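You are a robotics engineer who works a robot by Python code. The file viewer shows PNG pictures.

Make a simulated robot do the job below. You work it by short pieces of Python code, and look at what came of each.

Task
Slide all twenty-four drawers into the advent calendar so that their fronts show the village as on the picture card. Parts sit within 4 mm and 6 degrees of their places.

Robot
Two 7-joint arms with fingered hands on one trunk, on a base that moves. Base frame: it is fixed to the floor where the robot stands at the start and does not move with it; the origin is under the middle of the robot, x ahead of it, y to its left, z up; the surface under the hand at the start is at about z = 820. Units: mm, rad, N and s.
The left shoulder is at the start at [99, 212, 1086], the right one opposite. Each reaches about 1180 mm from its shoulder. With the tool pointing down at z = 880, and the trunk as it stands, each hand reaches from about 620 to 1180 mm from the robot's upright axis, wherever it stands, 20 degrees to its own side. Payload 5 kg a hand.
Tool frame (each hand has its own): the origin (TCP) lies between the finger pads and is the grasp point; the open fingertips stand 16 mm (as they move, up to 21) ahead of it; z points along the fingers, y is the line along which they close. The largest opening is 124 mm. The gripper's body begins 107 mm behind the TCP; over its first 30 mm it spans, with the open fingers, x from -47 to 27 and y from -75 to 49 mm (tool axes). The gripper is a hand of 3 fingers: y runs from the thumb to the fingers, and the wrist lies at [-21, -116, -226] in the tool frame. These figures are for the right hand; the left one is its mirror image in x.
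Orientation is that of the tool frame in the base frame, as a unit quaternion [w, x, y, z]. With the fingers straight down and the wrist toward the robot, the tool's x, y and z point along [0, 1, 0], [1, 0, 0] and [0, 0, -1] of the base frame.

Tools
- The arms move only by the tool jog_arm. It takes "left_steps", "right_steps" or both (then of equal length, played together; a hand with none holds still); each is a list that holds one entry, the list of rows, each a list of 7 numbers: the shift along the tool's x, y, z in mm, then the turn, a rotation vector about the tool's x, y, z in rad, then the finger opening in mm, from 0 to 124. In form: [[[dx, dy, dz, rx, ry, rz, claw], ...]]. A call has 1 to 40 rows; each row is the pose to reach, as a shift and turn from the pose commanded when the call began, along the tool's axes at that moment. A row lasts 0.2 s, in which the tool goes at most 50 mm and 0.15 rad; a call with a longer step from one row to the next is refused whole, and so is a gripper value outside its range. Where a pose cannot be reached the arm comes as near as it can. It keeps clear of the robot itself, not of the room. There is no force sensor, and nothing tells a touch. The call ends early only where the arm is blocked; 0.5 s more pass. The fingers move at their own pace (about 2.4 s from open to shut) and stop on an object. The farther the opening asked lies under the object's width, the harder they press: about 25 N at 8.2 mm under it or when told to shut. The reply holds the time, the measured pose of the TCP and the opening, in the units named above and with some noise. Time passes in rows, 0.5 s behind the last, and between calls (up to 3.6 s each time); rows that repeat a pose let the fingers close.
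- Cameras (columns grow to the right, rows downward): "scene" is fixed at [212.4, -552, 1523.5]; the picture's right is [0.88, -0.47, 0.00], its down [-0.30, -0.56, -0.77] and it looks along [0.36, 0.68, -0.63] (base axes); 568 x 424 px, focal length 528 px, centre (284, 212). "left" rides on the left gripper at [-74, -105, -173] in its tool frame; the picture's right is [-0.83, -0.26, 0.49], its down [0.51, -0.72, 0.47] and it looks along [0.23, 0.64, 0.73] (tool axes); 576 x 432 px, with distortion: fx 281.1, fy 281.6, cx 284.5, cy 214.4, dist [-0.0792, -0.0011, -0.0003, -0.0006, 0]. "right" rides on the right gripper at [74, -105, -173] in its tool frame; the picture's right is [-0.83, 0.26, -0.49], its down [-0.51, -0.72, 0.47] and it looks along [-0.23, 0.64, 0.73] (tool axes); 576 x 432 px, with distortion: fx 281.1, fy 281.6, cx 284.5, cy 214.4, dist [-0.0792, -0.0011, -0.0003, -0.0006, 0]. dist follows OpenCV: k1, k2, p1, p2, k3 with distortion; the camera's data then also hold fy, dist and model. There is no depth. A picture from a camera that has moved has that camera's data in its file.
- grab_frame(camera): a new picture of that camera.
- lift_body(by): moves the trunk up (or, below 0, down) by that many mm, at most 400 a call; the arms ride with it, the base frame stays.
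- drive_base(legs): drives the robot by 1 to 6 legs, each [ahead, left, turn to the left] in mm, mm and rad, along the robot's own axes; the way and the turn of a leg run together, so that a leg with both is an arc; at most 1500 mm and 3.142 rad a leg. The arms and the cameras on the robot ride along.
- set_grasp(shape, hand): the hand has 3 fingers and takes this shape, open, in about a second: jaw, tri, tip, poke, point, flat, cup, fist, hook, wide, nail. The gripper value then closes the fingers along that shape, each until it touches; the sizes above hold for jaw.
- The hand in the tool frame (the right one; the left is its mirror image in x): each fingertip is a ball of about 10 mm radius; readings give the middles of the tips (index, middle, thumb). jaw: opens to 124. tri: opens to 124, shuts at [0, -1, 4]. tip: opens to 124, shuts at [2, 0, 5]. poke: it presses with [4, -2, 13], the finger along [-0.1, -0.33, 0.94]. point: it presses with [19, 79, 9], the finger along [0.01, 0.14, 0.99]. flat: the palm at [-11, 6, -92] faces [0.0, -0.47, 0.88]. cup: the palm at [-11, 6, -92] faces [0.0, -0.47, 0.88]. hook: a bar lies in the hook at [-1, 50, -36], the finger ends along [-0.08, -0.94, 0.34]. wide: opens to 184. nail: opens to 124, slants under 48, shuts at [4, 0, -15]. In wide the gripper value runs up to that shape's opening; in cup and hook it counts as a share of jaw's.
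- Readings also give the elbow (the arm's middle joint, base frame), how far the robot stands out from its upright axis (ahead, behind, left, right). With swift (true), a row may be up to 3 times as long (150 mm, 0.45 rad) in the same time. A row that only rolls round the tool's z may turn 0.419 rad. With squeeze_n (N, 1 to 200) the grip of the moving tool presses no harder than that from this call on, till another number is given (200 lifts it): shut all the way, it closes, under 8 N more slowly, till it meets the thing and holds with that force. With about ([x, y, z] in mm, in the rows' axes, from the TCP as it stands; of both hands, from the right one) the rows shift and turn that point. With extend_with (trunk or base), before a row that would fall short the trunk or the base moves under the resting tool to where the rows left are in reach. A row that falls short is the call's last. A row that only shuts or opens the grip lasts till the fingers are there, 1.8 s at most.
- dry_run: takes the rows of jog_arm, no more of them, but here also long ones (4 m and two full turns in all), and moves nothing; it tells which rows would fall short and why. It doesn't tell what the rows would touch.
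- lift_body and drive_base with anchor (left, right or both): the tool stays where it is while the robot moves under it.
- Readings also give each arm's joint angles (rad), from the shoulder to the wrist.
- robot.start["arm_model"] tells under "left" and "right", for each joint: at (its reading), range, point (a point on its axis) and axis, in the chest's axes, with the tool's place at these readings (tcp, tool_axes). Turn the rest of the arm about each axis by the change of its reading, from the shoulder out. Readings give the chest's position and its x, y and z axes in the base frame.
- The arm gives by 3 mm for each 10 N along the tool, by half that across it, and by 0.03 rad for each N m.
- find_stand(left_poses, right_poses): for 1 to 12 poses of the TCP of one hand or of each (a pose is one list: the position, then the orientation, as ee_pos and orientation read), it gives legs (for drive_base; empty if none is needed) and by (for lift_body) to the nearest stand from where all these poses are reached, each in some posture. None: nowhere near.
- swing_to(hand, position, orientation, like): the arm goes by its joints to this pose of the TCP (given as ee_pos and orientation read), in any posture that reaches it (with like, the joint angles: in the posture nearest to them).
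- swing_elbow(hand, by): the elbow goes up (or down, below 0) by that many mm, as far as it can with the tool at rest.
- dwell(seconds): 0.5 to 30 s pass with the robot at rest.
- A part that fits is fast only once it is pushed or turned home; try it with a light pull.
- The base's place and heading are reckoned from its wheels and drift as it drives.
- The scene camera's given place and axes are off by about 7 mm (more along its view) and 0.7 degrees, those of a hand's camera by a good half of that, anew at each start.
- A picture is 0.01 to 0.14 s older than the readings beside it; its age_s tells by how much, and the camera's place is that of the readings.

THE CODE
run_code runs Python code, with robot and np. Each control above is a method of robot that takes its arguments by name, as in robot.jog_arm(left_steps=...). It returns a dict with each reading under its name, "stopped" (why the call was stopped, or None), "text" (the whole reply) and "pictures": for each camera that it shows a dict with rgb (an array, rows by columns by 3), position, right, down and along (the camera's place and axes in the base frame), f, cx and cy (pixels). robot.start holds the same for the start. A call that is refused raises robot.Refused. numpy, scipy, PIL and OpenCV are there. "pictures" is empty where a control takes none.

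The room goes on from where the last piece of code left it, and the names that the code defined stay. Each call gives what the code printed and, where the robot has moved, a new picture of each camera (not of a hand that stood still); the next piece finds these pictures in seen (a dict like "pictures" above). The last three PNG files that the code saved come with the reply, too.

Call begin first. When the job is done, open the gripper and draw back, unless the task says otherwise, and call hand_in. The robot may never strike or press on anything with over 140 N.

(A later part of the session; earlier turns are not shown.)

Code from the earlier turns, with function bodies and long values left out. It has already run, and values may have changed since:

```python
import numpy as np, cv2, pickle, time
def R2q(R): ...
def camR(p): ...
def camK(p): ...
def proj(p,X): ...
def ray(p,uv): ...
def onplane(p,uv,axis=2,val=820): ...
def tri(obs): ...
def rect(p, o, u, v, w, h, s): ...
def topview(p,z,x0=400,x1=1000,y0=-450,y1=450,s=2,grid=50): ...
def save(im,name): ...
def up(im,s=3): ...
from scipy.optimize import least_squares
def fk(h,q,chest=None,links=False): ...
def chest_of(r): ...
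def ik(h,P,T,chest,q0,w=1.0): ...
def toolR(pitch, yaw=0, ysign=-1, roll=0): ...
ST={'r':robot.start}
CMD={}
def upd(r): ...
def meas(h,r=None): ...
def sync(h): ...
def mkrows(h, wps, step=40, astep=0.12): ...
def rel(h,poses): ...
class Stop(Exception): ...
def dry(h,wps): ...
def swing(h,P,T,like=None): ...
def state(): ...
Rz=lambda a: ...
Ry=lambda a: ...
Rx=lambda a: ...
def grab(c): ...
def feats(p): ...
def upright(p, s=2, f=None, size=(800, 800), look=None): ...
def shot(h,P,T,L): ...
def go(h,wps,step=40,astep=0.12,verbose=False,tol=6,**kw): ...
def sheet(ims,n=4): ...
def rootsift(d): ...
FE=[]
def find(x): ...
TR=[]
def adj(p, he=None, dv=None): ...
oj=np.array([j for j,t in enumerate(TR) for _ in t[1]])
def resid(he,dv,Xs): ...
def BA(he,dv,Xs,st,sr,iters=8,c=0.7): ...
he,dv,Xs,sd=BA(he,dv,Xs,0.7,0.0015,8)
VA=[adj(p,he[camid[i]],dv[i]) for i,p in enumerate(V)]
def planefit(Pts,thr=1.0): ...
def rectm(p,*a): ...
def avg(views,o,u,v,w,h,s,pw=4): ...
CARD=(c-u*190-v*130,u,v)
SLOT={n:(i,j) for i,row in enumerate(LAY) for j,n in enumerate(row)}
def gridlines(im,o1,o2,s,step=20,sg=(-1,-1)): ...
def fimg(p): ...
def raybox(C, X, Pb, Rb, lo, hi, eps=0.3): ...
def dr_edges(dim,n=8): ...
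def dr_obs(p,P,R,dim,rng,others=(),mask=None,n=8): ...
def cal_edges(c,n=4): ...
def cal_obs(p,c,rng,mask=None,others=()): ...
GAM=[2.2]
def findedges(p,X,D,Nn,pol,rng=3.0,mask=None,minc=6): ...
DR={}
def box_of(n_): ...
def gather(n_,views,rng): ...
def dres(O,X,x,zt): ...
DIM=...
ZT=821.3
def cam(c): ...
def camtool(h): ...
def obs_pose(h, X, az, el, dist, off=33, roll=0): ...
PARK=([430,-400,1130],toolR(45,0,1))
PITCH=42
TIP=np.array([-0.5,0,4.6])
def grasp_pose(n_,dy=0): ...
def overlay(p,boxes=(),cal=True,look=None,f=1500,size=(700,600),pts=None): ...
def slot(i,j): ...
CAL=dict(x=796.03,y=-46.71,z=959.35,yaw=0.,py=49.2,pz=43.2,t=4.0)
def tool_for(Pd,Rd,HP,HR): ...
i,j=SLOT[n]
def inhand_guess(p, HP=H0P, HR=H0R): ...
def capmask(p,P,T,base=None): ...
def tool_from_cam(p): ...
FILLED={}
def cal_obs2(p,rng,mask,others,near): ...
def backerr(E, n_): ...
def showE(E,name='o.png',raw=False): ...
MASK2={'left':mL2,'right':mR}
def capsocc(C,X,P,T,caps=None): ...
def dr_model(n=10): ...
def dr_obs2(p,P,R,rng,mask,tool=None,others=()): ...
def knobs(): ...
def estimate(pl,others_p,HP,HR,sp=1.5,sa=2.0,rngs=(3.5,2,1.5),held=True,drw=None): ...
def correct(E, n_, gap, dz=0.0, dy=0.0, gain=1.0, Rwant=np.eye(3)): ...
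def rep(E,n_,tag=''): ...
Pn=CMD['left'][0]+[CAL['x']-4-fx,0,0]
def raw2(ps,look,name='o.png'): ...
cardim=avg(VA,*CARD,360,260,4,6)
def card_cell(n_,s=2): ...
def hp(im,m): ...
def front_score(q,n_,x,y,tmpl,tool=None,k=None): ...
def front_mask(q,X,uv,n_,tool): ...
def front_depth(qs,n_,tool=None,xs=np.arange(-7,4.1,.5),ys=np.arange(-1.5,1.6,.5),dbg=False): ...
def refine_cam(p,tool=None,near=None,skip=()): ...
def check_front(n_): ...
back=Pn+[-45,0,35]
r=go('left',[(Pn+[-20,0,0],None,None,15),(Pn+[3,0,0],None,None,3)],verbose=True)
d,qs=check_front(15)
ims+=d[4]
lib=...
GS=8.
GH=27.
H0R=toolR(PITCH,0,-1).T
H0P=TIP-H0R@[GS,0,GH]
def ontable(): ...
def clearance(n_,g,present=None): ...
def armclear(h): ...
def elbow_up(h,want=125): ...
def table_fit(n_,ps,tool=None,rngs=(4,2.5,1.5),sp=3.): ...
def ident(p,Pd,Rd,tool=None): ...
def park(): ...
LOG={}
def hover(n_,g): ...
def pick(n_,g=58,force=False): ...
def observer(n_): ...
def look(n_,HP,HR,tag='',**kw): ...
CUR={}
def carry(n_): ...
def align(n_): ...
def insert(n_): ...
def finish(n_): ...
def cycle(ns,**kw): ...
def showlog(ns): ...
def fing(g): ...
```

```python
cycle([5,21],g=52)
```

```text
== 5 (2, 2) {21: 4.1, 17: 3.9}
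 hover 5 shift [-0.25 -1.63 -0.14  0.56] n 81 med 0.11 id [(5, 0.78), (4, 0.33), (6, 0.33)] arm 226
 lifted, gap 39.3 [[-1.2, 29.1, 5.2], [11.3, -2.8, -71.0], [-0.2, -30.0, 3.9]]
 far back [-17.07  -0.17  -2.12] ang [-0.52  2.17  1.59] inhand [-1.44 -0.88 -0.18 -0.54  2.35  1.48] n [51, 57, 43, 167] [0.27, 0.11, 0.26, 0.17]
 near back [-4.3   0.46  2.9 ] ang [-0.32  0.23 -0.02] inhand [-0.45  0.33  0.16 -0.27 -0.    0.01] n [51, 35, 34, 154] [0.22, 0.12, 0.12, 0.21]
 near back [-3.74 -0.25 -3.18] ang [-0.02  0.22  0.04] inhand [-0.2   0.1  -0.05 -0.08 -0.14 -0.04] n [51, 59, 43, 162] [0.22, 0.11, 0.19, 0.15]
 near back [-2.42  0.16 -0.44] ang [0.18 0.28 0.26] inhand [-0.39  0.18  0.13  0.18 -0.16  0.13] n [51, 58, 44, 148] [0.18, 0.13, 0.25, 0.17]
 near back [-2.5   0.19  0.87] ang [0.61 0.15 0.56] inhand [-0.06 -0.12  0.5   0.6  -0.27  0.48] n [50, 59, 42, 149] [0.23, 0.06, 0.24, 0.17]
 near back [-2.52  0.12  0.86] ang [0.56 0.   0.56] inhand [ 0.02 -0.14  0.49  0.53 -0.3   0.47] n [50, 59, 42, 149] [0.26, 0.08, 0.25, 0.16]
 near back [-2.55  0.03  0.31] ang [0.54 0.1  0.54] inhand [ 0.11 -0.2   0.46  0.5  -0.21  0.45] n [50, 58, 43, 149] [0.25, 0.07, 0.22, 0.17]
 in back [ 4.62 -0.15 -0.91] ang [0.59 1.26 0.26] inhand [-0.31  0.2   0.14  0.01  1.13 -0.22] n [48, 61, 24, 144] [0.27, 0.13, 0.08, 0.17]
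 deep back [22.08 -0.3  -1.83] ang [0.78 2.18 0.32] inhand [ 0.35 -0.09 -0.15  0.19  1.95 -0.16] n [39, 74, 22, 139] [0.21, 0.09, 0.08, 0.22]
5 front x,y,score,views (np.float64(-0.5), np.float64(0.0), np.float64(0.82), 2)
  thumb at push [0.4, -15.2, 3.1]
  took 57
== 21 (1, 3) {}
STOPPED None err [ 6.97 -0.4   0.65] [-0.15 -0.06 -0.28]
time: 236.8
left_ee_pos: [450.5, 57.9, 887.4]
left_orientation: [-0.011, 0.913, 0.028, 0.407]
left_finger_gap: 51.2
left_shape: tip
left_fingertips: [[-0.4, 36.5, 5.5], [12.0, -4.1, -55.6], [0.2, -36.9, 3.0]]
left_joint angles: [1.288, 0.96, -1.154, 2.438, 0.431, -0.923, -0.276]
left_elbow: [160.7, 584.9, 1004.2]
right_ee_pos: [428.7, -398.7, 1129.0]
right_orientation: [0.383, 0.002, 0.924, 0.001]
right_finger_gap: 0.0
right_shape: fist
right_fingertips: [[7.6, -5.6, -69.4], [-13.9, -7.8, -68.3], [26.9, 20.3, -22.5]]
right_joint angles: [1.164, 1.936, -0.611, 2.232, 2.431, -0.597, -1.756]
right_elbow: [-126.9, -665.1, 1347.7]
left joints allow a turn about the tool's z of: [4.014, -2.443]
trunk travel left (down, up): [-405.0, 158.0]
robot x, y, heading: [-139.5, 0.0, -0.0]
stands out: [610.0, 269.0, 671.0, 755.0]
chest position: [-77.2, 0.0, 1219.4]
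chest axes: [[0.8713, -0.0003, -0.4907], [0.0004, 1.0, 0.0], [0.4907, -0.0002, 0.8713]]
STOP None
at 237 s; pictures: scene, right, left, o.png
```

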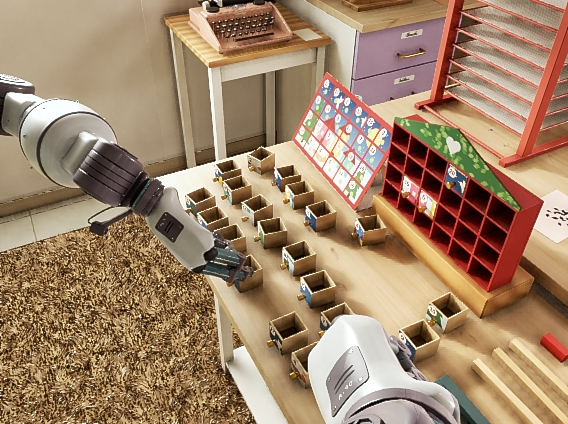

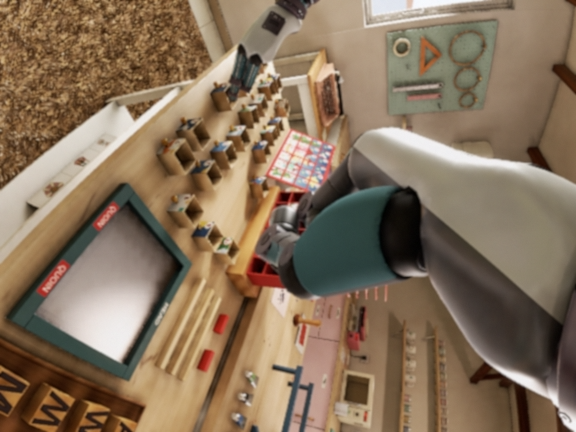

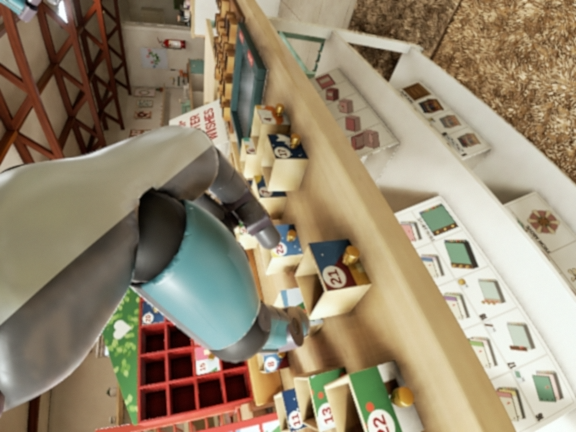

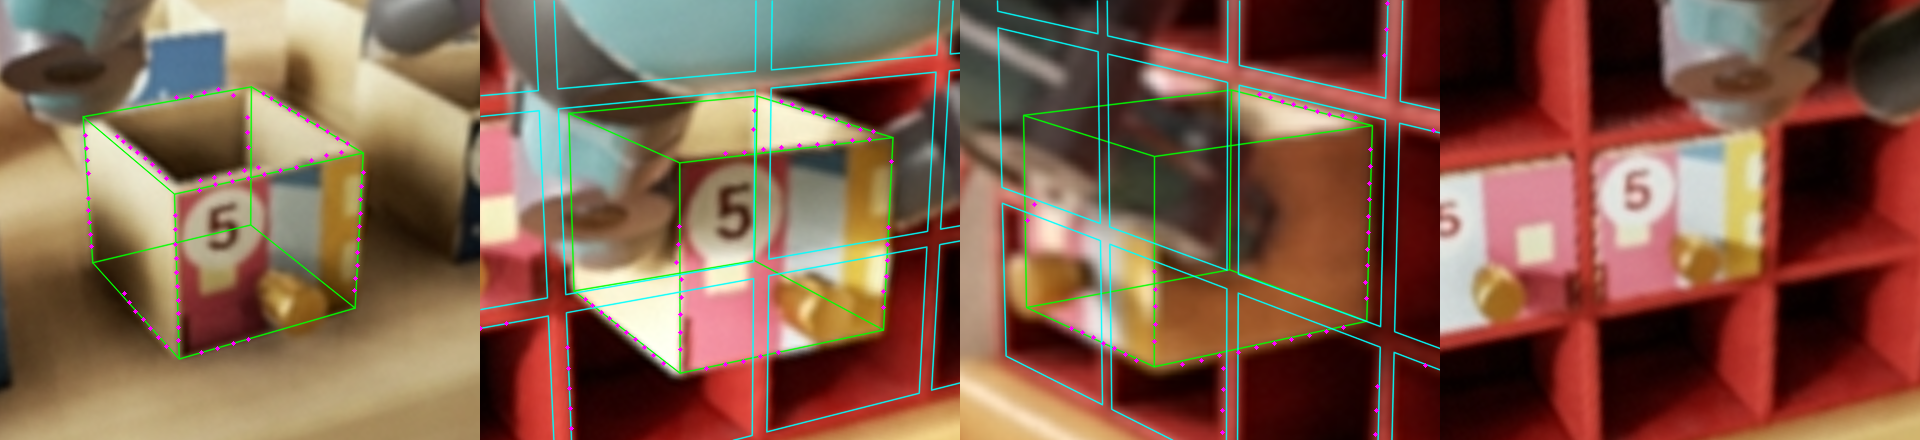

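```python
r=upd(robot.dwell(seconds=1)); print(r['left_ee_pos'],r['left_joint angles'])
r=upd(robot.lift_body(by=70)); print(r['text']); sync('left'); sync('right')
def look(n_,HP,HR,tag='',**kw):
    a=meas('left')[0]; upd(robot.dwell(seconds=0.6)); b=meas('left')[0]
    if np.linalg.norm(a-b)>0.5: print('   (settling',b-a,')'); upd(robot.dwell(seconds=1.0))
    pl=cam('left'); pr=cam('right'); E=estimate(pl,[pr],HP,HR,**kw); rep(E,n_,tag); return E
cycle([21],g=56)
```

```text
[450.3, 58.0, 887.9] [1.288, 0.96, -1.154, 2.438, 0.431, -0.923, -0.276]
time: 239.2
left_ee_pos: [448.8, 56.3, 957.9]
left_orientation: [-0.011, 0.914, 0.027, 0.405]
left_finger_gap: 51.2
left_shape: tip
left_fingertips: [[-0.4, 36.5, 5.5], [12.0, -4.1, -55.6], [0.2, -36.9, 3.0]]
left_joint angles: [1.021, 0.894, -0.963, 2.395, 0.504, -0.953, -0.438]
left_elbow: [128.0, 561.2, 1034.1]
right_ee_pos: [431.5, -398.8, 1199.2]
right_orientation: [0.384, -0.002, 0.923, -0.001]
right_finger_gap: 0.0
right_shape: fist
right_fingertips: [[7.6, -5.6, -69.4], [-13.9, -7.8, -68.3], [26.9, 20.3, -22.5]]
right_joint angles: [1.312, 1.78, -0.782, 2.201, 2.19, -0.714, -1.567]
right_elbow: [-124.4, -686.3, 1351.1]
trunk travel left (down, up): [-475.0, 88.0]
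robot x, y, heading: [-139.5, 0.0, -0.0]
stands out: [610.0, 260.0, 656.0, 770.0]
chest position: [-96.7, 0.5, 1292.5]
chest axes: [[0.9209, -0.0003, -0.3899], [0.0004, 1.0, 0.0], [0.3899, -0.0002, 0.9209]]
== 21 (1, 3) {}
 hover 21 shift [-0.29  0.19  0.2  -0.19] n 82 med 0.14 id [(21, 0.84), (23, 0.53), (11, 0.47)] arm 237
 lifted, gap 37.9 [[-1.5, 27.2, 5.4], [11.6, -2.7, -71.3], [0.4, -31.2, 2.4]]
 far back [-15.7    3.05  -1.95] ang [0.19 1.5  0.87] inhand [ 0.03  0.78 -0.31 -0.17  1.61  0.32] n [46, 70, 42, 142] [0.25, 0.14, 0.18, 0.16]
 near back [-4.15 -0.74  0.13] ang [-0.52 -0.34 -0.45] inhand [-0.1   0.07 -0.03 -0.2  -0.15 -0.01] n [46, 74, 42, 130] [0.25, 0.1, 0.16, 0.17]
 near back [-3.   -0.44  0.19] ang [-0.41 -0.22 -0.45] inhand [-0.18  0.11 -0.02 -0.19 -0.1  -0.03] n [46, 76, 42, 135] [0.23, 0.1, 0.2, 0.17]
 near back [-2.6   0.43  0.12] ang [-0.49 -0.3  -0.55] inhand [ 0.03  0.02 -0.11 -0.24 -0.04 -0.08] n [46, 76, 44, 137] [0.25, 0.07, 0.16, 0.18]
 near back [-1.76 -0.27  0.44] ang [ 0.17 -0.3  -0.87] inhand [ 0.13  0.01  0.17  0.45 -0.08 -0.44] n [46, 76, 41, 135] [0.24, 0.08, 0.15, 0.2]
 in back [ 4.38  0.34 -0.43] ang [ 0.84  0.   -0.71] inhand [-0.36  0.08  0.18  0.61  0.22  0.19] n [45, 84, 24, 140] [0.31, 0.13, 0.19, 0.18]
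 deep back [23.16  0.34 -0.98] ang [ 0.39  1.31 -0.56] inhand [ 0.21 -0.01 -0.24  0.14  1.52  0.34] n [36, 89, 20, 143] [0.22, 0.08, 0.22, 0.17]
21 front x,y,score,views (np.float64(-1.0), np.float64(0.0), np.float64(0.85), 2)
  thumb at push [0.2, -16.0, 2.6]
  took 56
at 273 s; pictures: scene, right, left, o.png
```

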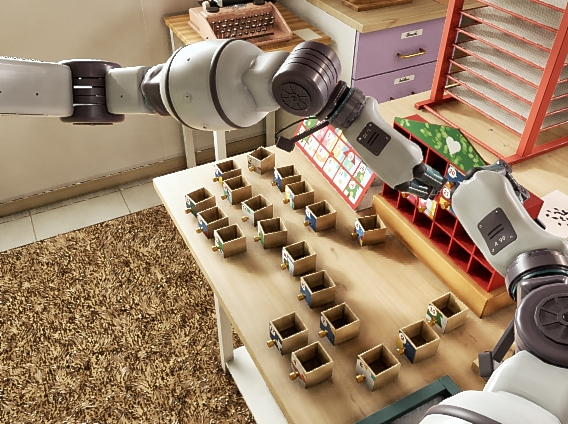

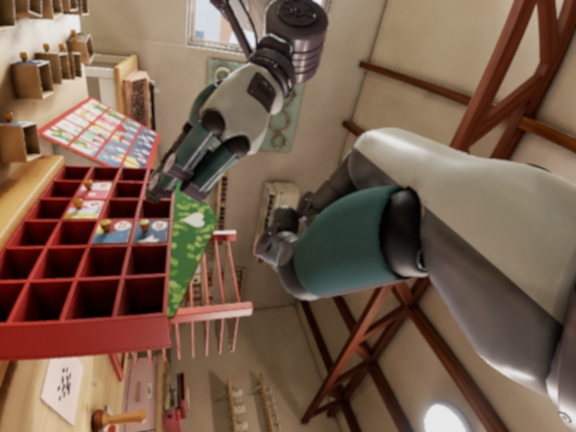

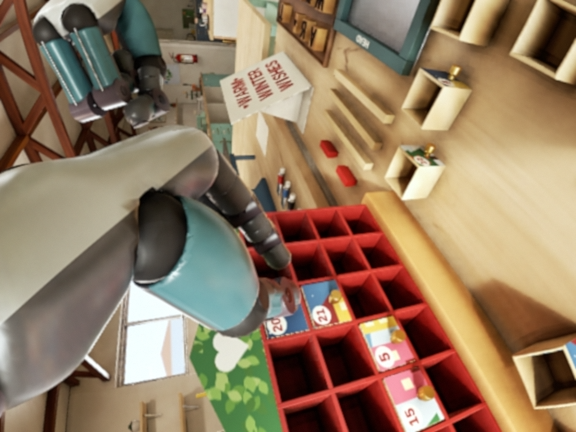

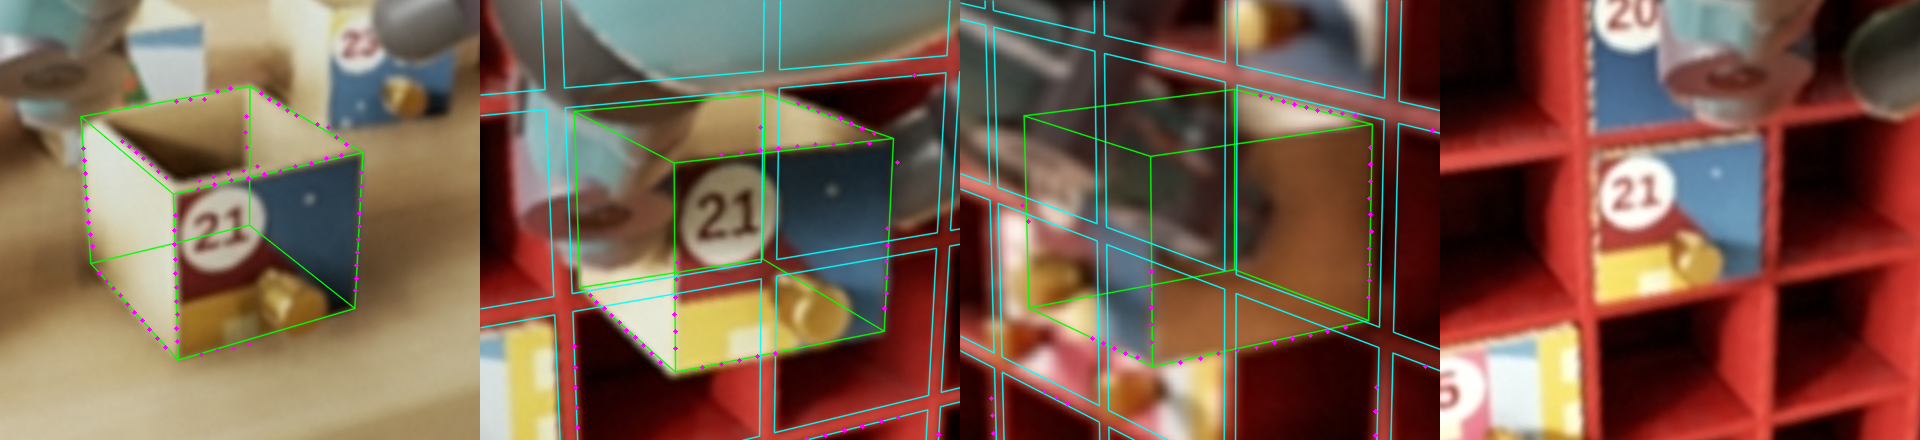

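```python
lib = r'''
def redview(p):
    if 'red' not in p:
        l=(p['rgb']/255.)**2.2; s=np.clip(l[...,0]-1.6*np.maximum(l[...,1],l[...,2]),0,1)
        p['red']=np.repeat(s[...,None],3,-1).astype(np.float32)
    q=dict(p); q['lin']=p['red']; q['lin_g']=GAM[0]; return q
def cal_extra(p,rng,mask,others):
    X,D,N,cell=cal_edges(CAL,6); v=p['position']-X; v/=np.linalg.norm(v,axis=1,keepdims=True)
    fl=np.isin(cell,[SLOT[k][0]*6+SLOT[k][1] for k in FILLED]); bot=N[:,2]>.5
    vis=fl&(((v*N).sum(1)<-0.02)|bot)&(v[:,0]<-0.35)
    X=X-np.outer(bot,[.5,0,0]); kind=np.where(bot,0,np.where(N[:,2]<-.5,1,2))
    X,D,N,kind=X[vis],D[vis],N[vis],kind[vis]
    ys=CAL['y']+np.linspace(-142,142,36)
    for z,s,k in ((ZB[0],-1,3),(ZB[1],1,4)):
        X=np.vstack([X,np.c_[0*ys+CAL['x'],ys,0*ys+z]]); D=np.vstack([D,np.tile([0,1.,0],(36,1))]); N=np.vstack([N,np.tile([0,0,s*1.],(36,1))]); kind=np.r_[kind,[k]*36]
    vis=np.ones(len(X),bool)
    for Po,Ro,lo,hi in list(others)+knobs(): vis&=~raybox(p['position'],X,Po,Ro,lo,hi)
    X,D,N,kind=X[vis],D[vis],N[vis],kind[vis]
    uv,n,w=findedges(redview(p),X,D,N,-np.ones(len(X)),rng,mask,10); k=w>0
    return X[k],uv[k],n[k],w[k],kind[k]
ZB=[870.95,1047.75]
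'''
open('lib8.py','w').write(lib); exec(lib)
def test_extra():
    pl=cam('left'); pr=cam('right'); tool=tool_from_cam(pl); ims=[]
    for p in (pl,pr):
        q=refine_cam(p,tool); m=capmask(q,*tool,MASK2[q['cam']]); X,uv,nn,w,kind=cal_extra(q,2,m,[])
        r=((uv-proj(q,X))*nn).sum(1)
        print(p['cam'],[(k,int((kind==k).sum()),round(float(np.median(r[kind==k])),2),round(float(np.std(r[kind==k])),2)) for k in range(5) if (kind==k).any()])
        ims.append(overlay(q,[],False,look=slot(2,2),f=1200,size=(960,900),pts=uv))
    save(np.hstack(ims),'o.png')
test_extra()
```

```text
left [(0, 7, -0.01, 0.67), (1, 13, 0.37, 0.19), (2, 12, -0.32, 0.73), (3, 33, 0.71, 0.16), (4, 6, -0.95, 0.07)]
right [(0, 16, -0.54, 0.33), (1, 24, 0.47, 0.17), (2, 22, 0.2, 0.5), (3, 24, 0.94, 0.35), (4, 22, -1.16, 0.21)]
at 273 s; pictures: o.png
```

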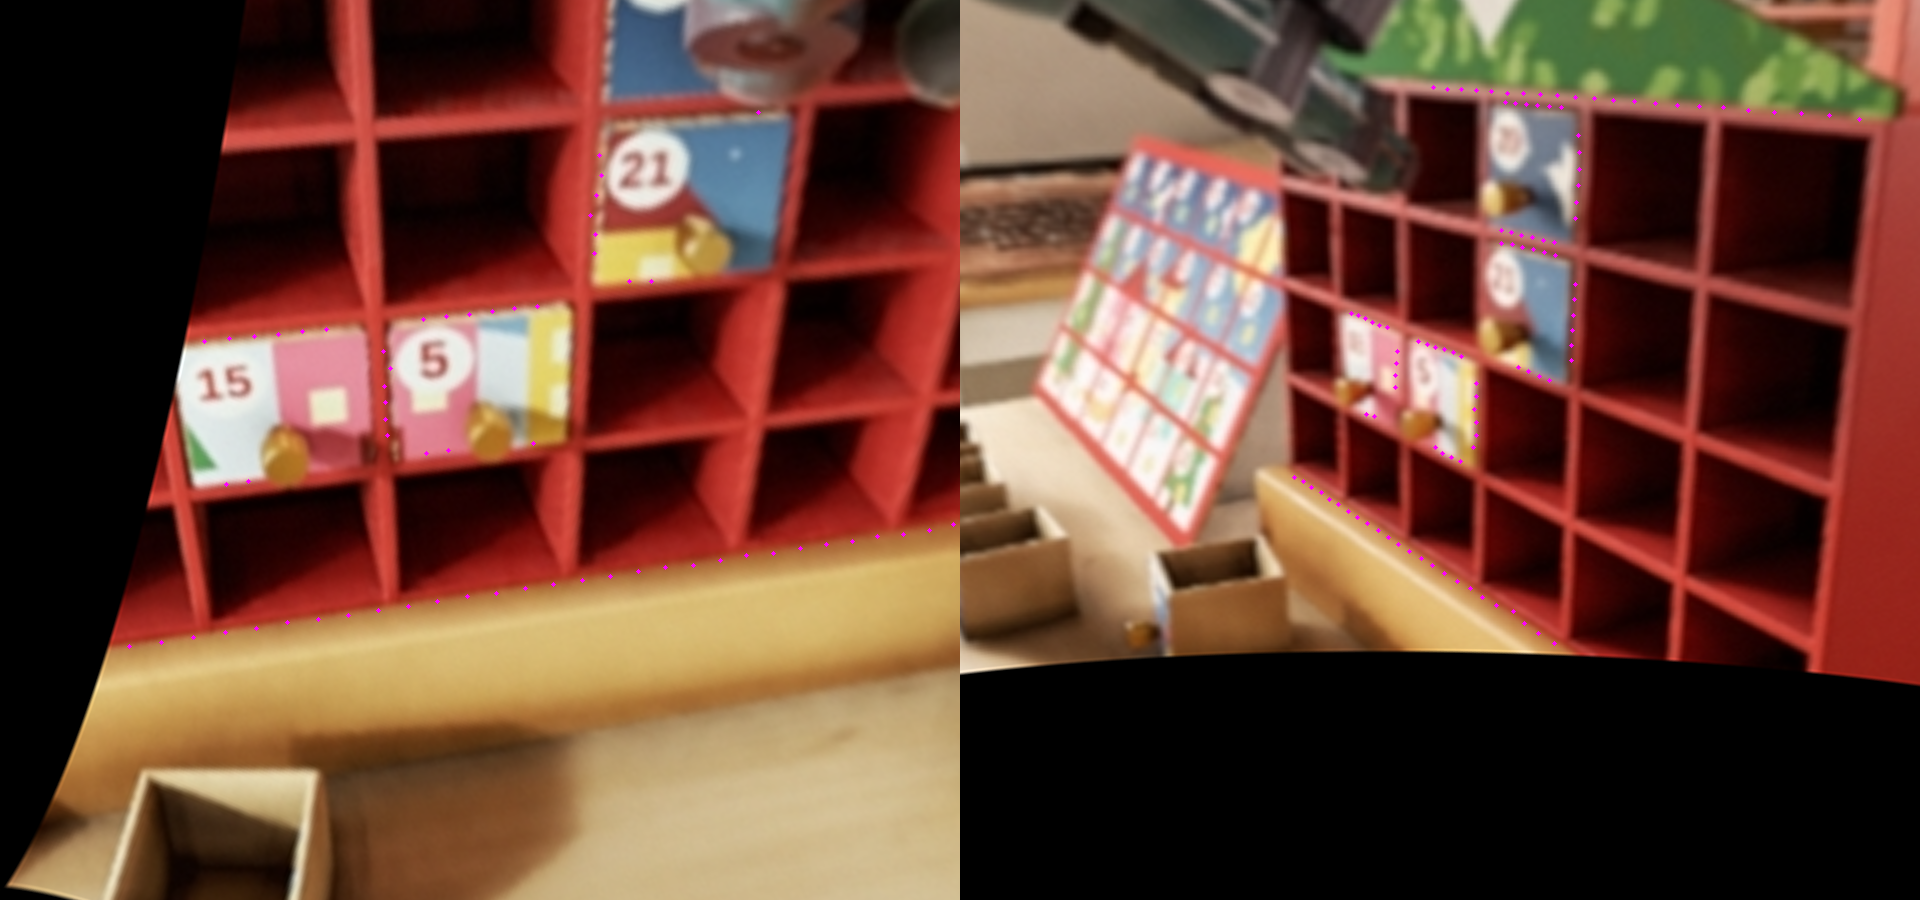

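```python
lib = r'''
from scipy.spatial import cKDTree
def build_map():
    e=np.linalg.norm(resid(he,dv,Xs),axis=1); emax=np.zeros(len(Xs)); np.maximum.at(emax,oj,e)
    ok=(emax<1.0)&(np.linalg.norm(Xs-[796,-47,959],axis=1)<900)&(Xs[:,2]>810)
    ok&=~((Xs[:,0]<770)&(Xs[:,1]>-245)&(Xs[:,2]<868)&~((Xs[:,0]>745)&(Xs[:,1]>125)))&(Xs[:,0]>420)
    ok&=~((np.abs(Xs[:,0]-815)<35)&(np.abs(Xs[:,1]+47)<150)&(Xs[:,2]>868)&(Xs[:,2]<1046))
    trees=[cKDTree(f[0]) for f in FE]; out=[]
    for j in np.where(ok)[0]:
        ds=[FE[i][1][k] for i,uv in TR[j][1] for k in trees[i].query_ball_point(uv,1e-4)]
        out.append((Xs[j],np.array(ds)))
    return out
def map_obs(p,mask):
    if 'fe' not in p:
        k,d=feats(p); p['fe']=(k,rootsift(d))
    k,d=p['fe']; X=np.array([m[0] for m in MAP]); uv=proj(p,X); dep=(X-p['position'])@p['along']
    ok=(dep>80)&(dep>0.5*np.linalg.norm(X-p['position'],axis=1))&(uv[:,0]>3)&(uv[:,0]<572)&(uv[:,1]>3)&(uv[:,1]<428); t=cKDTree(k); A=[];B=[]
    for j in np.where(ok)[0]:
        if not mask[int(uv[j,1]),int(uv[j,0])]: continue
        c=t.query_ball_point(uv[j],3.)
        if not c: continue
        s=(d[c]@MAP[j][1].T).max(1); b=s.argmax()
        if np.sqrt(max(0,2-2*s[b]))<0.42: A.append(X[j]); B.append(k[c[b]])
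    return np.array(A).reshape(-1,3),np.array(B).reshape(-1,2)
'''
open('lib9.py','w').write(lib); exec(lib)
MAP=build_map(); print(len(MAP))
def test_map(c):
    pl=cam('left'); pr=cam('right'); tool=tool_from_cam(pl)
    for p in (pl,pr):
        q=refine_cam(p,tool,c); m=capmask(p,*tool,MASK2[q['cam']]); X,uv=map_obs(p,m); sig=np.array([.6]*3+[.06]*3)
        def f(x):
            r=(proj(adj(p,None,x*[1,1,1,.0175,.0175,.0175]),X)-uv).ravel(); return np.r_[np.sign(r)*np.sqrt(np.log1p((r/.5)**2))*.5/.6,x/sig]
        x=least_squares(f,np.zeros(6),lambda x:np.stack([(f(x+np.eye(6)[k]*1e-3)-f(x))/1e-3 for k in range(6)],1),x_scale=sig).x
        q2=adj(p,None,x*[1,1,1,.0175,.0175,.0175])
        print(p['cam'],len(X),'raw-edge',proj(p,c)-proj(q,c),'map-edge',proj(q2,c)-proj(q,c),'med',np.median(np.abs(proj(q2,X)-uv)).round(2))
test_map(slot(1,3))
D0={k:v.copy() for k,v in DR.items()}
for k,dd,tg in ((18,18,19),(12,16,1),(22,12,24),(14,18,13)):
    DR[k][:2]+=dd*np.array([np.cos(np.radians(DR[k][2])),np.sin(np.radians(DR[k][2]))]); print(k,tg,clearance(tg,52))
DR.update(D0)
```

```text
1118
left 134 raw-edge [-0.59  0.33] map-edge [0.24 0.02] med 0.16
right 73 raw-edge [0.   0.14] map-edge [ 0.08 -0.12] med 0.37
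18 19 {18: -0.6}
12 1 {2: 0.6, 12: 2.2}
22 24 {3: -0.1, 22: 1.9}
14 13 {}
at 273 s; pictures: none, as the robot has not moved
```

```python
src=open('lib6.py').read()
a=src.index('def estimate'); b=src.index('def correct'); est=src[a:b]
est=est.replace("    for rng in rngs:\n        qs,Pd,Rd,P,T=unpack(x); O=[]","    tl=tool_from_cam(pl); MO=[map_obs(p,capmask(p,*tl,MASK2[p['cam']])) for p in ps]\n    for rng in rngs:\n        qs,Pd,Rd,P,T=unpack(x); O=[]")
est=est.replace("            return out if raw else np.concatenate(out+[x/sig])","            if raw: return out\n            for q,(X,uv) in zip(qs,MO):\n                if len(X)>4:\n                    r=(proj(q,X)-uv).ravel(); out.append(np.sign(r)*np.sqrt(np.log1p((r/.5)**2))*.5/.6*min(1,np.sqrt(25/len(X))))\n            return np.concatenate(out+[x/sig])")
est=est.replace("n=[len(r) for r in rr]","n=[len(r) for r in rr]+[len(m[0]) for m in MO]")
lib=est+r'''
def refine_cam(p,tool=None,near=None):
    x=np.zeros(6); sig=np.array([.6]*3+[.06]*3); near=np.array([796,-47,959.]) if near is None else near
    m=MASK2[p['cam']] if tool is None else capmask(p,*tool,MASK2[p['cam']]); XM,uM=map_obs(p,m)
    for rng in (2,1.5):
        q=adj(p,None,x*[1,1,1,.0175,.0175,.0175]); X,uv,nn,w=cal_obs2(q,rng,m,[],near)
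        def f(x):
            q=adj(p,None,x*[1,1,1,.0175,.0175,.0175]); out=[x/sig]
            if len(X)>3: r=((proj(q,X)-uv)*nn).sum(1); out.append(w*np.sign(r)*np.sqrt(np.log1p((r/.5)**2))*.5/.45)
            if len(XM)>4: r=(proj(q,XM)-uM).ravel(); out.append(np.sign(r)*np.sqrt(np.log1p((r/.5)**2))*.5/.6*min(1,np.sqrt(25/len(XM))))
            return np.concatenate(out)
        x=least_squares(f,x,lambda x:np.stack([(f(x+np.eye(6)[k]*1e-3)-f(x))/1e-3 for k in range(6)],1),x_scale=sig,max_nfev=10).x
    return adj(p,None,x*[1,1,1,.0175,.0175,.0175])
def pick(n_,g=58,force=False,dy=0.):
    park(); x,k,med,idn,tool=hover(n_,g)
    if not force and (k<30 or med>0.45 or np.linalg.norm(x[:2]-DR[n_][:2])>4 or idn[0][0]!=n_): raise Stop('check hover')
    DR[n_]=x[:3]; Pg,Tg=grasp_pose(n_); off=CMD['left'][0]-tool[0]; Pg=Pg+off+[0,0,x[3]]; side=Rz(x[2])@[0,dy,0]
    go('left',[(Pg+side+[0,0,20],Tg,g,15),(Pg+side,Tg,g,5)])
    if armclear('left')<100: print('low arm',armclear('left'))
    if dy: go('left',[(Pg,Tg,47)])
    r=go('left',[(None,None,0),(None,None,0)],squeeze_n=10)
    if not 35<r['left_finger_gap']<45: raise Stop('gap %s'%r['left_finger_gap'])
    r=go('left',[(Pg+[0,0,16],Tg,None,8),(Pg+[0,0,70],Tg,None,20)])
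    print(' lifted, gap',r['left_finger_gap'],r['left_fingertips'])
    if not 34<r['left_finger_gap']<45: raise Stop('gap %s'%r['left_finger_gap'])
def pushback(n_,dd):
    park(); x,k,med,idn,tool=hover(n_,40)
    if k<30 or med>0.45 or np.linalg.norm(x[:2]-DR[n_][:2])>4: raise Stop('check hover')
    DR[n_]=x[:3]; Pg,Tg=grasp_pose(n_); Pg=Pg+CMD['left'][0]-tool[0]+[0,0,x[3]]; f=Rz(x[2])@[1,0,0]
    Pc=Pg-f*(GS+13.5)   # first touch on the front
    go('left',[(Pc-f*6+[0,0,35],Tg,10,20),(None,None,10),(None,None,10),(None,None,10)])
    go('left',[(Pc-f*6,Tg,10,10),(Pc+f*dd,Tg,10,3),(Pc+f*(dd-6),Tg,10,6),(Pc+f*(dd-6)+[0,0,35],Tg,10,15)])
    DR[n_][:2]+=dd*f[:2]; x,k,med,idn,tool=hover(n_,50)
    if k<30 or med>0.45: raise Stop('check hover')
    DR[n_]=x[:3]
def align(n_):
    upd(robot.dwell(seconds=0.6)); pl=cam('left'); pr=cam('right'); E=estimate(pl,[pr],H0P,H0R,sp=2,sa=3,rngs=(5,3.5,2,1.5)); rep(E,n_,' far'); CUR['E']=E
    if max(E['med'][0],E['med'][2])>0.5 or E['n'][0]<25 or E['n'][2]<20 or np.abs(E['x'][:3]).max()>4 or np.abs(E['x'][3:6]).max()>8: LOG[n_].append(showE(E,None)); raise Stop('check in-hand')
    servo(n_,E)
DZ=0.25
def servo(n_,E,gap=5.):
    HP,HR=E['HP'],E['HR']
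    for it in range(9):
        Pn,Tn=correct(E,n_,gap,dz=DZ,gain=1. if it==0 or np.abs(backerr(E,n_)[1]).max()>0.8 else 0.)
        if it>1: Pn=CMD['left'][0]+0.7*(Pn-CMD['left'][0])
        go('left',[(Pn,Tn,None,5)])
        E=look(n_,HP,HR,' near',sp=1,sa=1.2,rngs=(2.5,1.5)); CUR['E']=E; e,a=backerr(E,n_)
        if e[0]>-4 and abs(e[1])<0.42 and abs(e[2]-DZ)<0.45 and np.abs(a).max()<1.0: break
        gap=2.5
    else: LOG[n_].append(showE(E,None)); raise Stop('no convergence')
    LOG[n_].append(showE(E,None)[:,np.r_[0:480,960:1440]]); CUR['H']=(E['HP'],E['HR'])
def insert(n_):
    E=CUR['E']; HP,HR=CUR['H']; e,_=backerr(E,n_)
    Pn=CMD['left'][0]+[4.0-e[0],-.5*e[1],-.5*(e[2]-DZ)]; go('left',[(Pn,None,None,1.8)])
    E=look(n_,HP,HR,' in',sp=1.5,sa=2,rngs=(3.5,2,1.5)); e,a=backerr(E,n_); CUR['E']=E
    if e[0]<2.2 or abs(E['x'][0])>1.3 or np.abs(E['x'][3:6]).max()>2.5:
        LOG[n_].append(showE(E,None)); go('left',[(Pn+[-9,0,0],None,None,3)]); raise Stop('caught at the mouth')
    Pt,Tt=E['tool']; th=Pt+Tt@[0,-31,3.6]
    Pn=Pn+[CAL['x']-16-th[0],0,0]; go('left',[(Pn,None,None,3)])
    E=look(n_,HP,HR,' deep',sp=1.5,sa=2,rngs=(3.5,2,1.5)); e,a=backerr(E,n_); CUR['E']=E
    if e[0]<19 or abs(E['x'][0])>2: LOG[n_].append(showE(E,None)); raise Stop('not deep')
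'''
open('lib10.py','w').write(lib); exec(lib)
print(dry('left',[(grasp_pose(9)[0]+[0,0,60],grasp_pose(9)[1],None)])['text'])
cycle([9],g=56)
```

```text
every row is in reach
left fingertips at the last pose, as now bent (base frame): [[633.0, -216.0, 906.0], [597.0, -197.0, 960.0], [634.0, -185.0, 910.0]]
== 9 (0, 5) {}
 hover 9 shift [-0.19  0.14  0.04 -0.27] n 83 med 0.14 id [(9, 0.76), (1, 0.44), (21, 0.4)] arm 164
 lifted, gap 38.3 [[-1.5, 27.9, 5.6], [13.3, -3.0, -71.1], [-0.4, -31.1, 2.9]]
 far back [-14.96   3.19  -2.41] ang [-0.67  1.47  1.43] inhand [-0.49  0.42 -0.22 -0.84  1.86  1.17] n [46, 89, 45, 124, 136, 37] [0.22, 0.14, 0.19, 0.3]
 near back [-4.5  -0.37 -0.14] ang [-0.16  0.31  0.11] inhand [ 0.2  -0.09 -0.1  -0.14  0.08 -0.1 ] n [47, 89, 43, 127, 120, 31] [0.19, 0.13, 0.14, 0.34]
 near back [-3.09 -0.14  1.03] ang [ 0.21  0.33 -0.21] inhand [ 0.66 -0.24  0.02  0.26  0.14 -0.46] n [47, 89, 42, 136, 127, 28] [0.2, 0.07, 0.16, 0.27]
 near back [-2.23 -0.51  1.12] ang [ 0.45  0.11 -0.12] inhand [ 0.19 -0.07  0.14  0.48 -0.11 -0.38] n [47, 89, 43, 134, 122, 32] [0.17, 0.1, 0.16, 0.29]
 near back [-2.94  0.12 -0.53] ang [ 0.24  0.22 -0.21] inhand [ 0.53 -0.19  0.07  0.28  0.01 -0.46] n [47, 89, 42, 128, 120, 36] [0.2, 0.08, 0.14, 0.3]
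 near back [-2.9   0.07 -0.48] ang [ 0.13  0.18 -0.17] inhand [ 0.59 -0.21  0.03  0.17 -0.04 -0.42] n [47, 89, 42, 128, 116, 31] [0.19, 0.07, 0.16, 0.3]
 near back [-2.15 -0.43  0.43] ang [ 0.29  0.39 -0.15] inhand [ 0.33 -0.11  0.13  0.3   0.13 -0.43] n [47, 89, 42, 136, 125, 27] [0.15, 0.08, 0.15, 0.28]
 near back [-2.14 -0.33  0.44] ang [ 0.38  0.3  -0.12] inhand [ 0.29 -0.12  0.11  0.39  0.03 -0.4 ] n [47, 89, 42, 135, 125, 31] [0.15, 0.09, 0.16, 0.28]
 in back [ 3.95  0.02 -0.66] ang [ 0.22  1.44 -0.3 ] inhand [ 0.35 -0.14 -0.11 -0.11  1.15 -0.16] n [47, 89, 26, 137, 128, 33] [0.2, 0.07, 0.18, 0.29]
 deep back [23.8  -0.32 -0.74] ang [ 0.19  0.92 -0.57] inhand [ 0.45 -0.34 -0.34 -0.16  0.66 -0.43] n [38, 89, 21, 144, 124, 28] [0.15, 0.05, 0.16, 0.22]
9 front x,y,score,views (np.float64(-2.0), np.float64(0.0), np.float64(0.83), 2)
  thumb at push [0.1, -15.2, 2.7]
  took 95
at 310 s; pictures: scene, right, left, o.png
```

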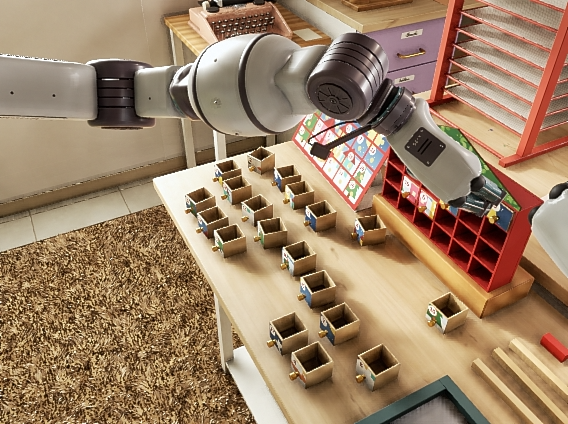

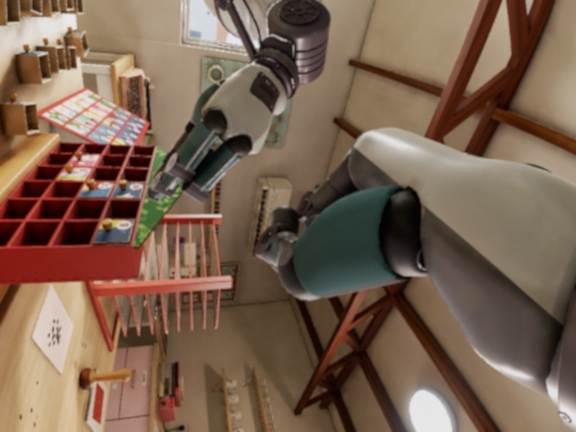

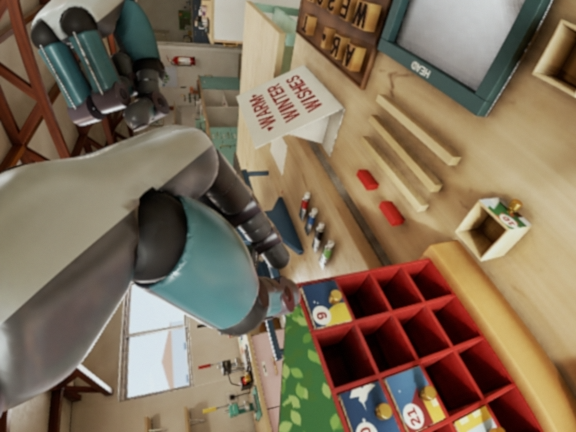

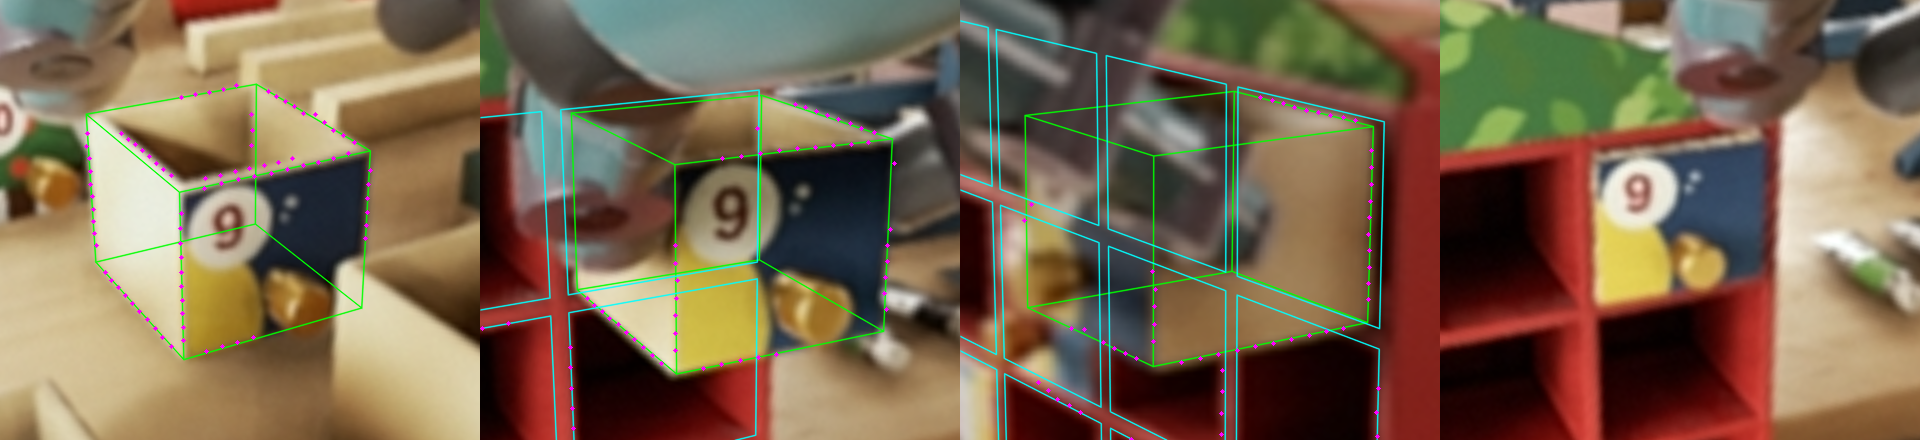

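```python
lib=r'''
def push(n_,stand=13.0,start=22):
    c=slot(*SLOT[n_]); upd(robot.dwell(seconds=0.5))
    pl=cam('left'); Pt,Tt=tool_from_cam(refine_cam(pl,tool_from_cam(pl),c)); th=Pt+Tt@[0.5,-16,3.4]
    Pp=CMD['left'][0]+[CAL['x']-stand-th[0],c[1]+15.6-th[1],c[2]+29.3-th[2]]
    r=go('left',[(Pp+[-start,0,0],None,None,10),(Pp,None,None,3),(Pp,None,None)]); tip=r['left_fingertips'][2]
    go('left',[(Pp+[-20,0,0],None,None,8),(Pp+[-50,0,48],None,None,15)]); upd(robot.dwell(seconds=0.5))
    FILLED[n_]=True; d,qs=check_front(n_); print('  thumb at push',tip); CUR['qs']=qs
    return d[0]
def finish(n_):
    Pn=CMD['left'][0]; c=slot(*SLOT[n_])
    go('left',[(None,None,51),(None,None,51)]); go('left',[(Pn+[-30,0,0],None,None,7)])
    r=go('left',[(None,None,10),(None,None,10)])
    d=push(n_,13.0,25)
    if -6<d<-1.1: d=push(n_,12.2)
    q=CUR['qs'][0]; LOG[n_].append(overlay(q,[],False,look=c+[0,0,18],f=4*np.linalg.norm(q['position']-c),size=(480,440)))
    if d<-1.6: raise Stop('not home')
'''
open('lib11.py','w').write(lib); exec(lib)
push(9,12.6)
try: pushback(18,20)
except Stop as e: print('STOP',e)
print(DR[18],D0[18],clearance(19,50)); showlog([18])
```

```text
9 front x,y,score,views (np.float64(-0.5), np.float64(-0.5), np.float64(0.84), 2)
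  thumb at push [-1.7, -15.5, 3.3]
 hover 18 shift [-2.07 -0.61  0.26 -0.74] n 78 med 0.17 id [(18, 0.89), (10, 0.36), (19, 0.34)] arm 200
 hover 18 shift [-2.26  0.9  -3.68  0.2 ] n 84 med 0.18 id [(18, 0.88), (22, 0.31), (14, 0.31)] arm 196
[548.52 295.9   -1.36] [532.86 294.8    2.06] {18: -0.4}
at 332 s; pictures: scene, right, left, o.png
```

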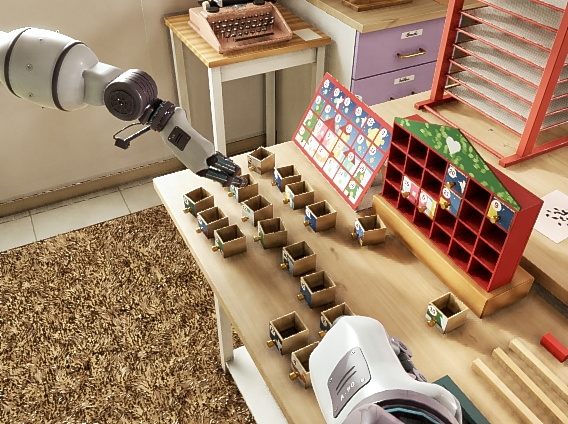

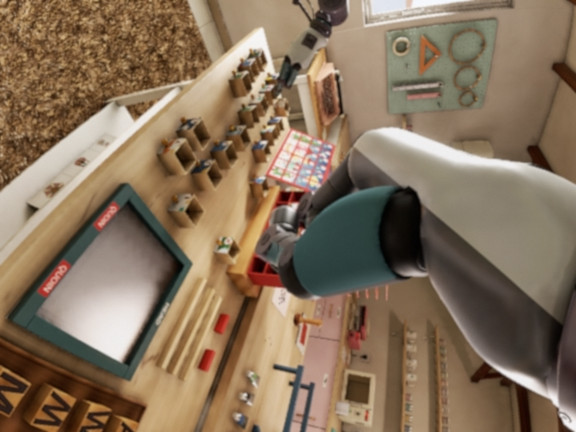

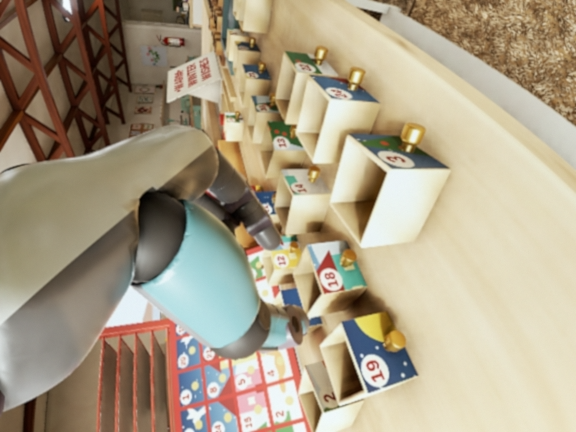

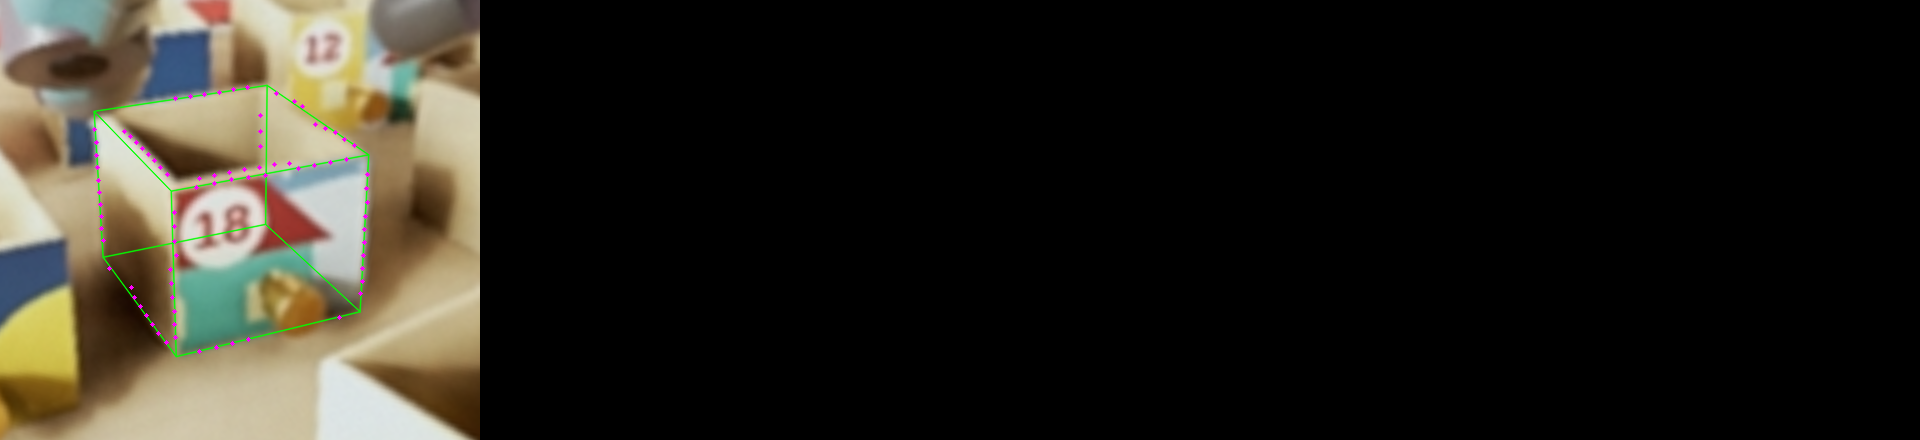

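```python
try:
    pushback(18,12); print(clearance(19,54))
    cycle([19],g=54)
except Stop as e: print('STOP',e)
```

```text
hover 18 shift [ 0.92 -0.33  0.58  1.29] n 82 med 0.22 id [(18, 0.9), (10, 0.34), (22, 0.32)] arm 195
 hover 18 shift [-4.13  0.38 -2.42  0.26] n 82 med 0.21 id [(18, 0.86), (10, 0.33), (22, 0.32)] arm 193
{18: 2.0}
== 19 (0, 4) {18: 2.0}
 hover 19 shift [ 0.24  0.78 -0.46  0.6 ] n 87 med 0.16 id [(19, 0.88), (20, 0.53), (23, 0.51)] arm 200
 lifted, gap 38.4 [[-0.2, 27.1, 5.7], [12.0, -2.3, -71.0], [-0.4, -31.4, 3.1]]
 far back [-17.47   1.92  -1.77] ang [-0.29  1.71  0.05] inhand [-2.14  0.57  0.07 -0.62  1.79 -0.39] n [52, 82, 44, 107, 124, 41] [0.21, 0.12, 0.23, 0.18]
 near back [-4.69 -0.6  -0.76] ang [-0.13 -0.   -0.17] inhand [-0.26  0.13  0.08  0.24 -0.08  0.1 ] n [53, 87, 44, 117, 127, 37] [0.2, 0.16, 0.22, 0.2]
 near back [-3.05  0.16  0.73] ang [0.23 0.28 0.03] inhand [ 0.18 -0.2  -0.13  0.57  0.13  0.2 ] n [52, 89, 43, 112, 133, 40] [0.23, 0.08, 0.13, 0.24]
 near back [-3.06  0.17  0.63] ang [0.13 0.28 0.02] inhand [ 0.19 -0.18 -0.14  0.48  0.13  0.19] n [52, 89, 43, 112, 133, 38] [0.23, 0.09, 0.15, 0.23]
 in back [ 3.87  0.64 -0.32] ang [ 0.14  0.82 -0.01] inhand [-0.41  0.19  0.21 -0.    0.62  0.02] n [51, 89, 27, 116, 120, 37] [0.25, 0.09, 0.24, 0.23]
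 deep back [22.74  0.33 -0.54] ang [-0.12  0.41  0.2 ] inhand [-0.17  0.13 -0.09 -0.22  0.19  0.23] n [39, 91, 21, 131, 110, 38] [0.15, 0.09, 0.19, 0.2]
19 front x,y,score,views (np.float64(0.0), np.float64(-1.0), np.float64(0.87), 2)
  thumb at push [-0.1, -16.4, 3.5]
  took 74
at 377 s; pictures: scene, right, left, o.png
```

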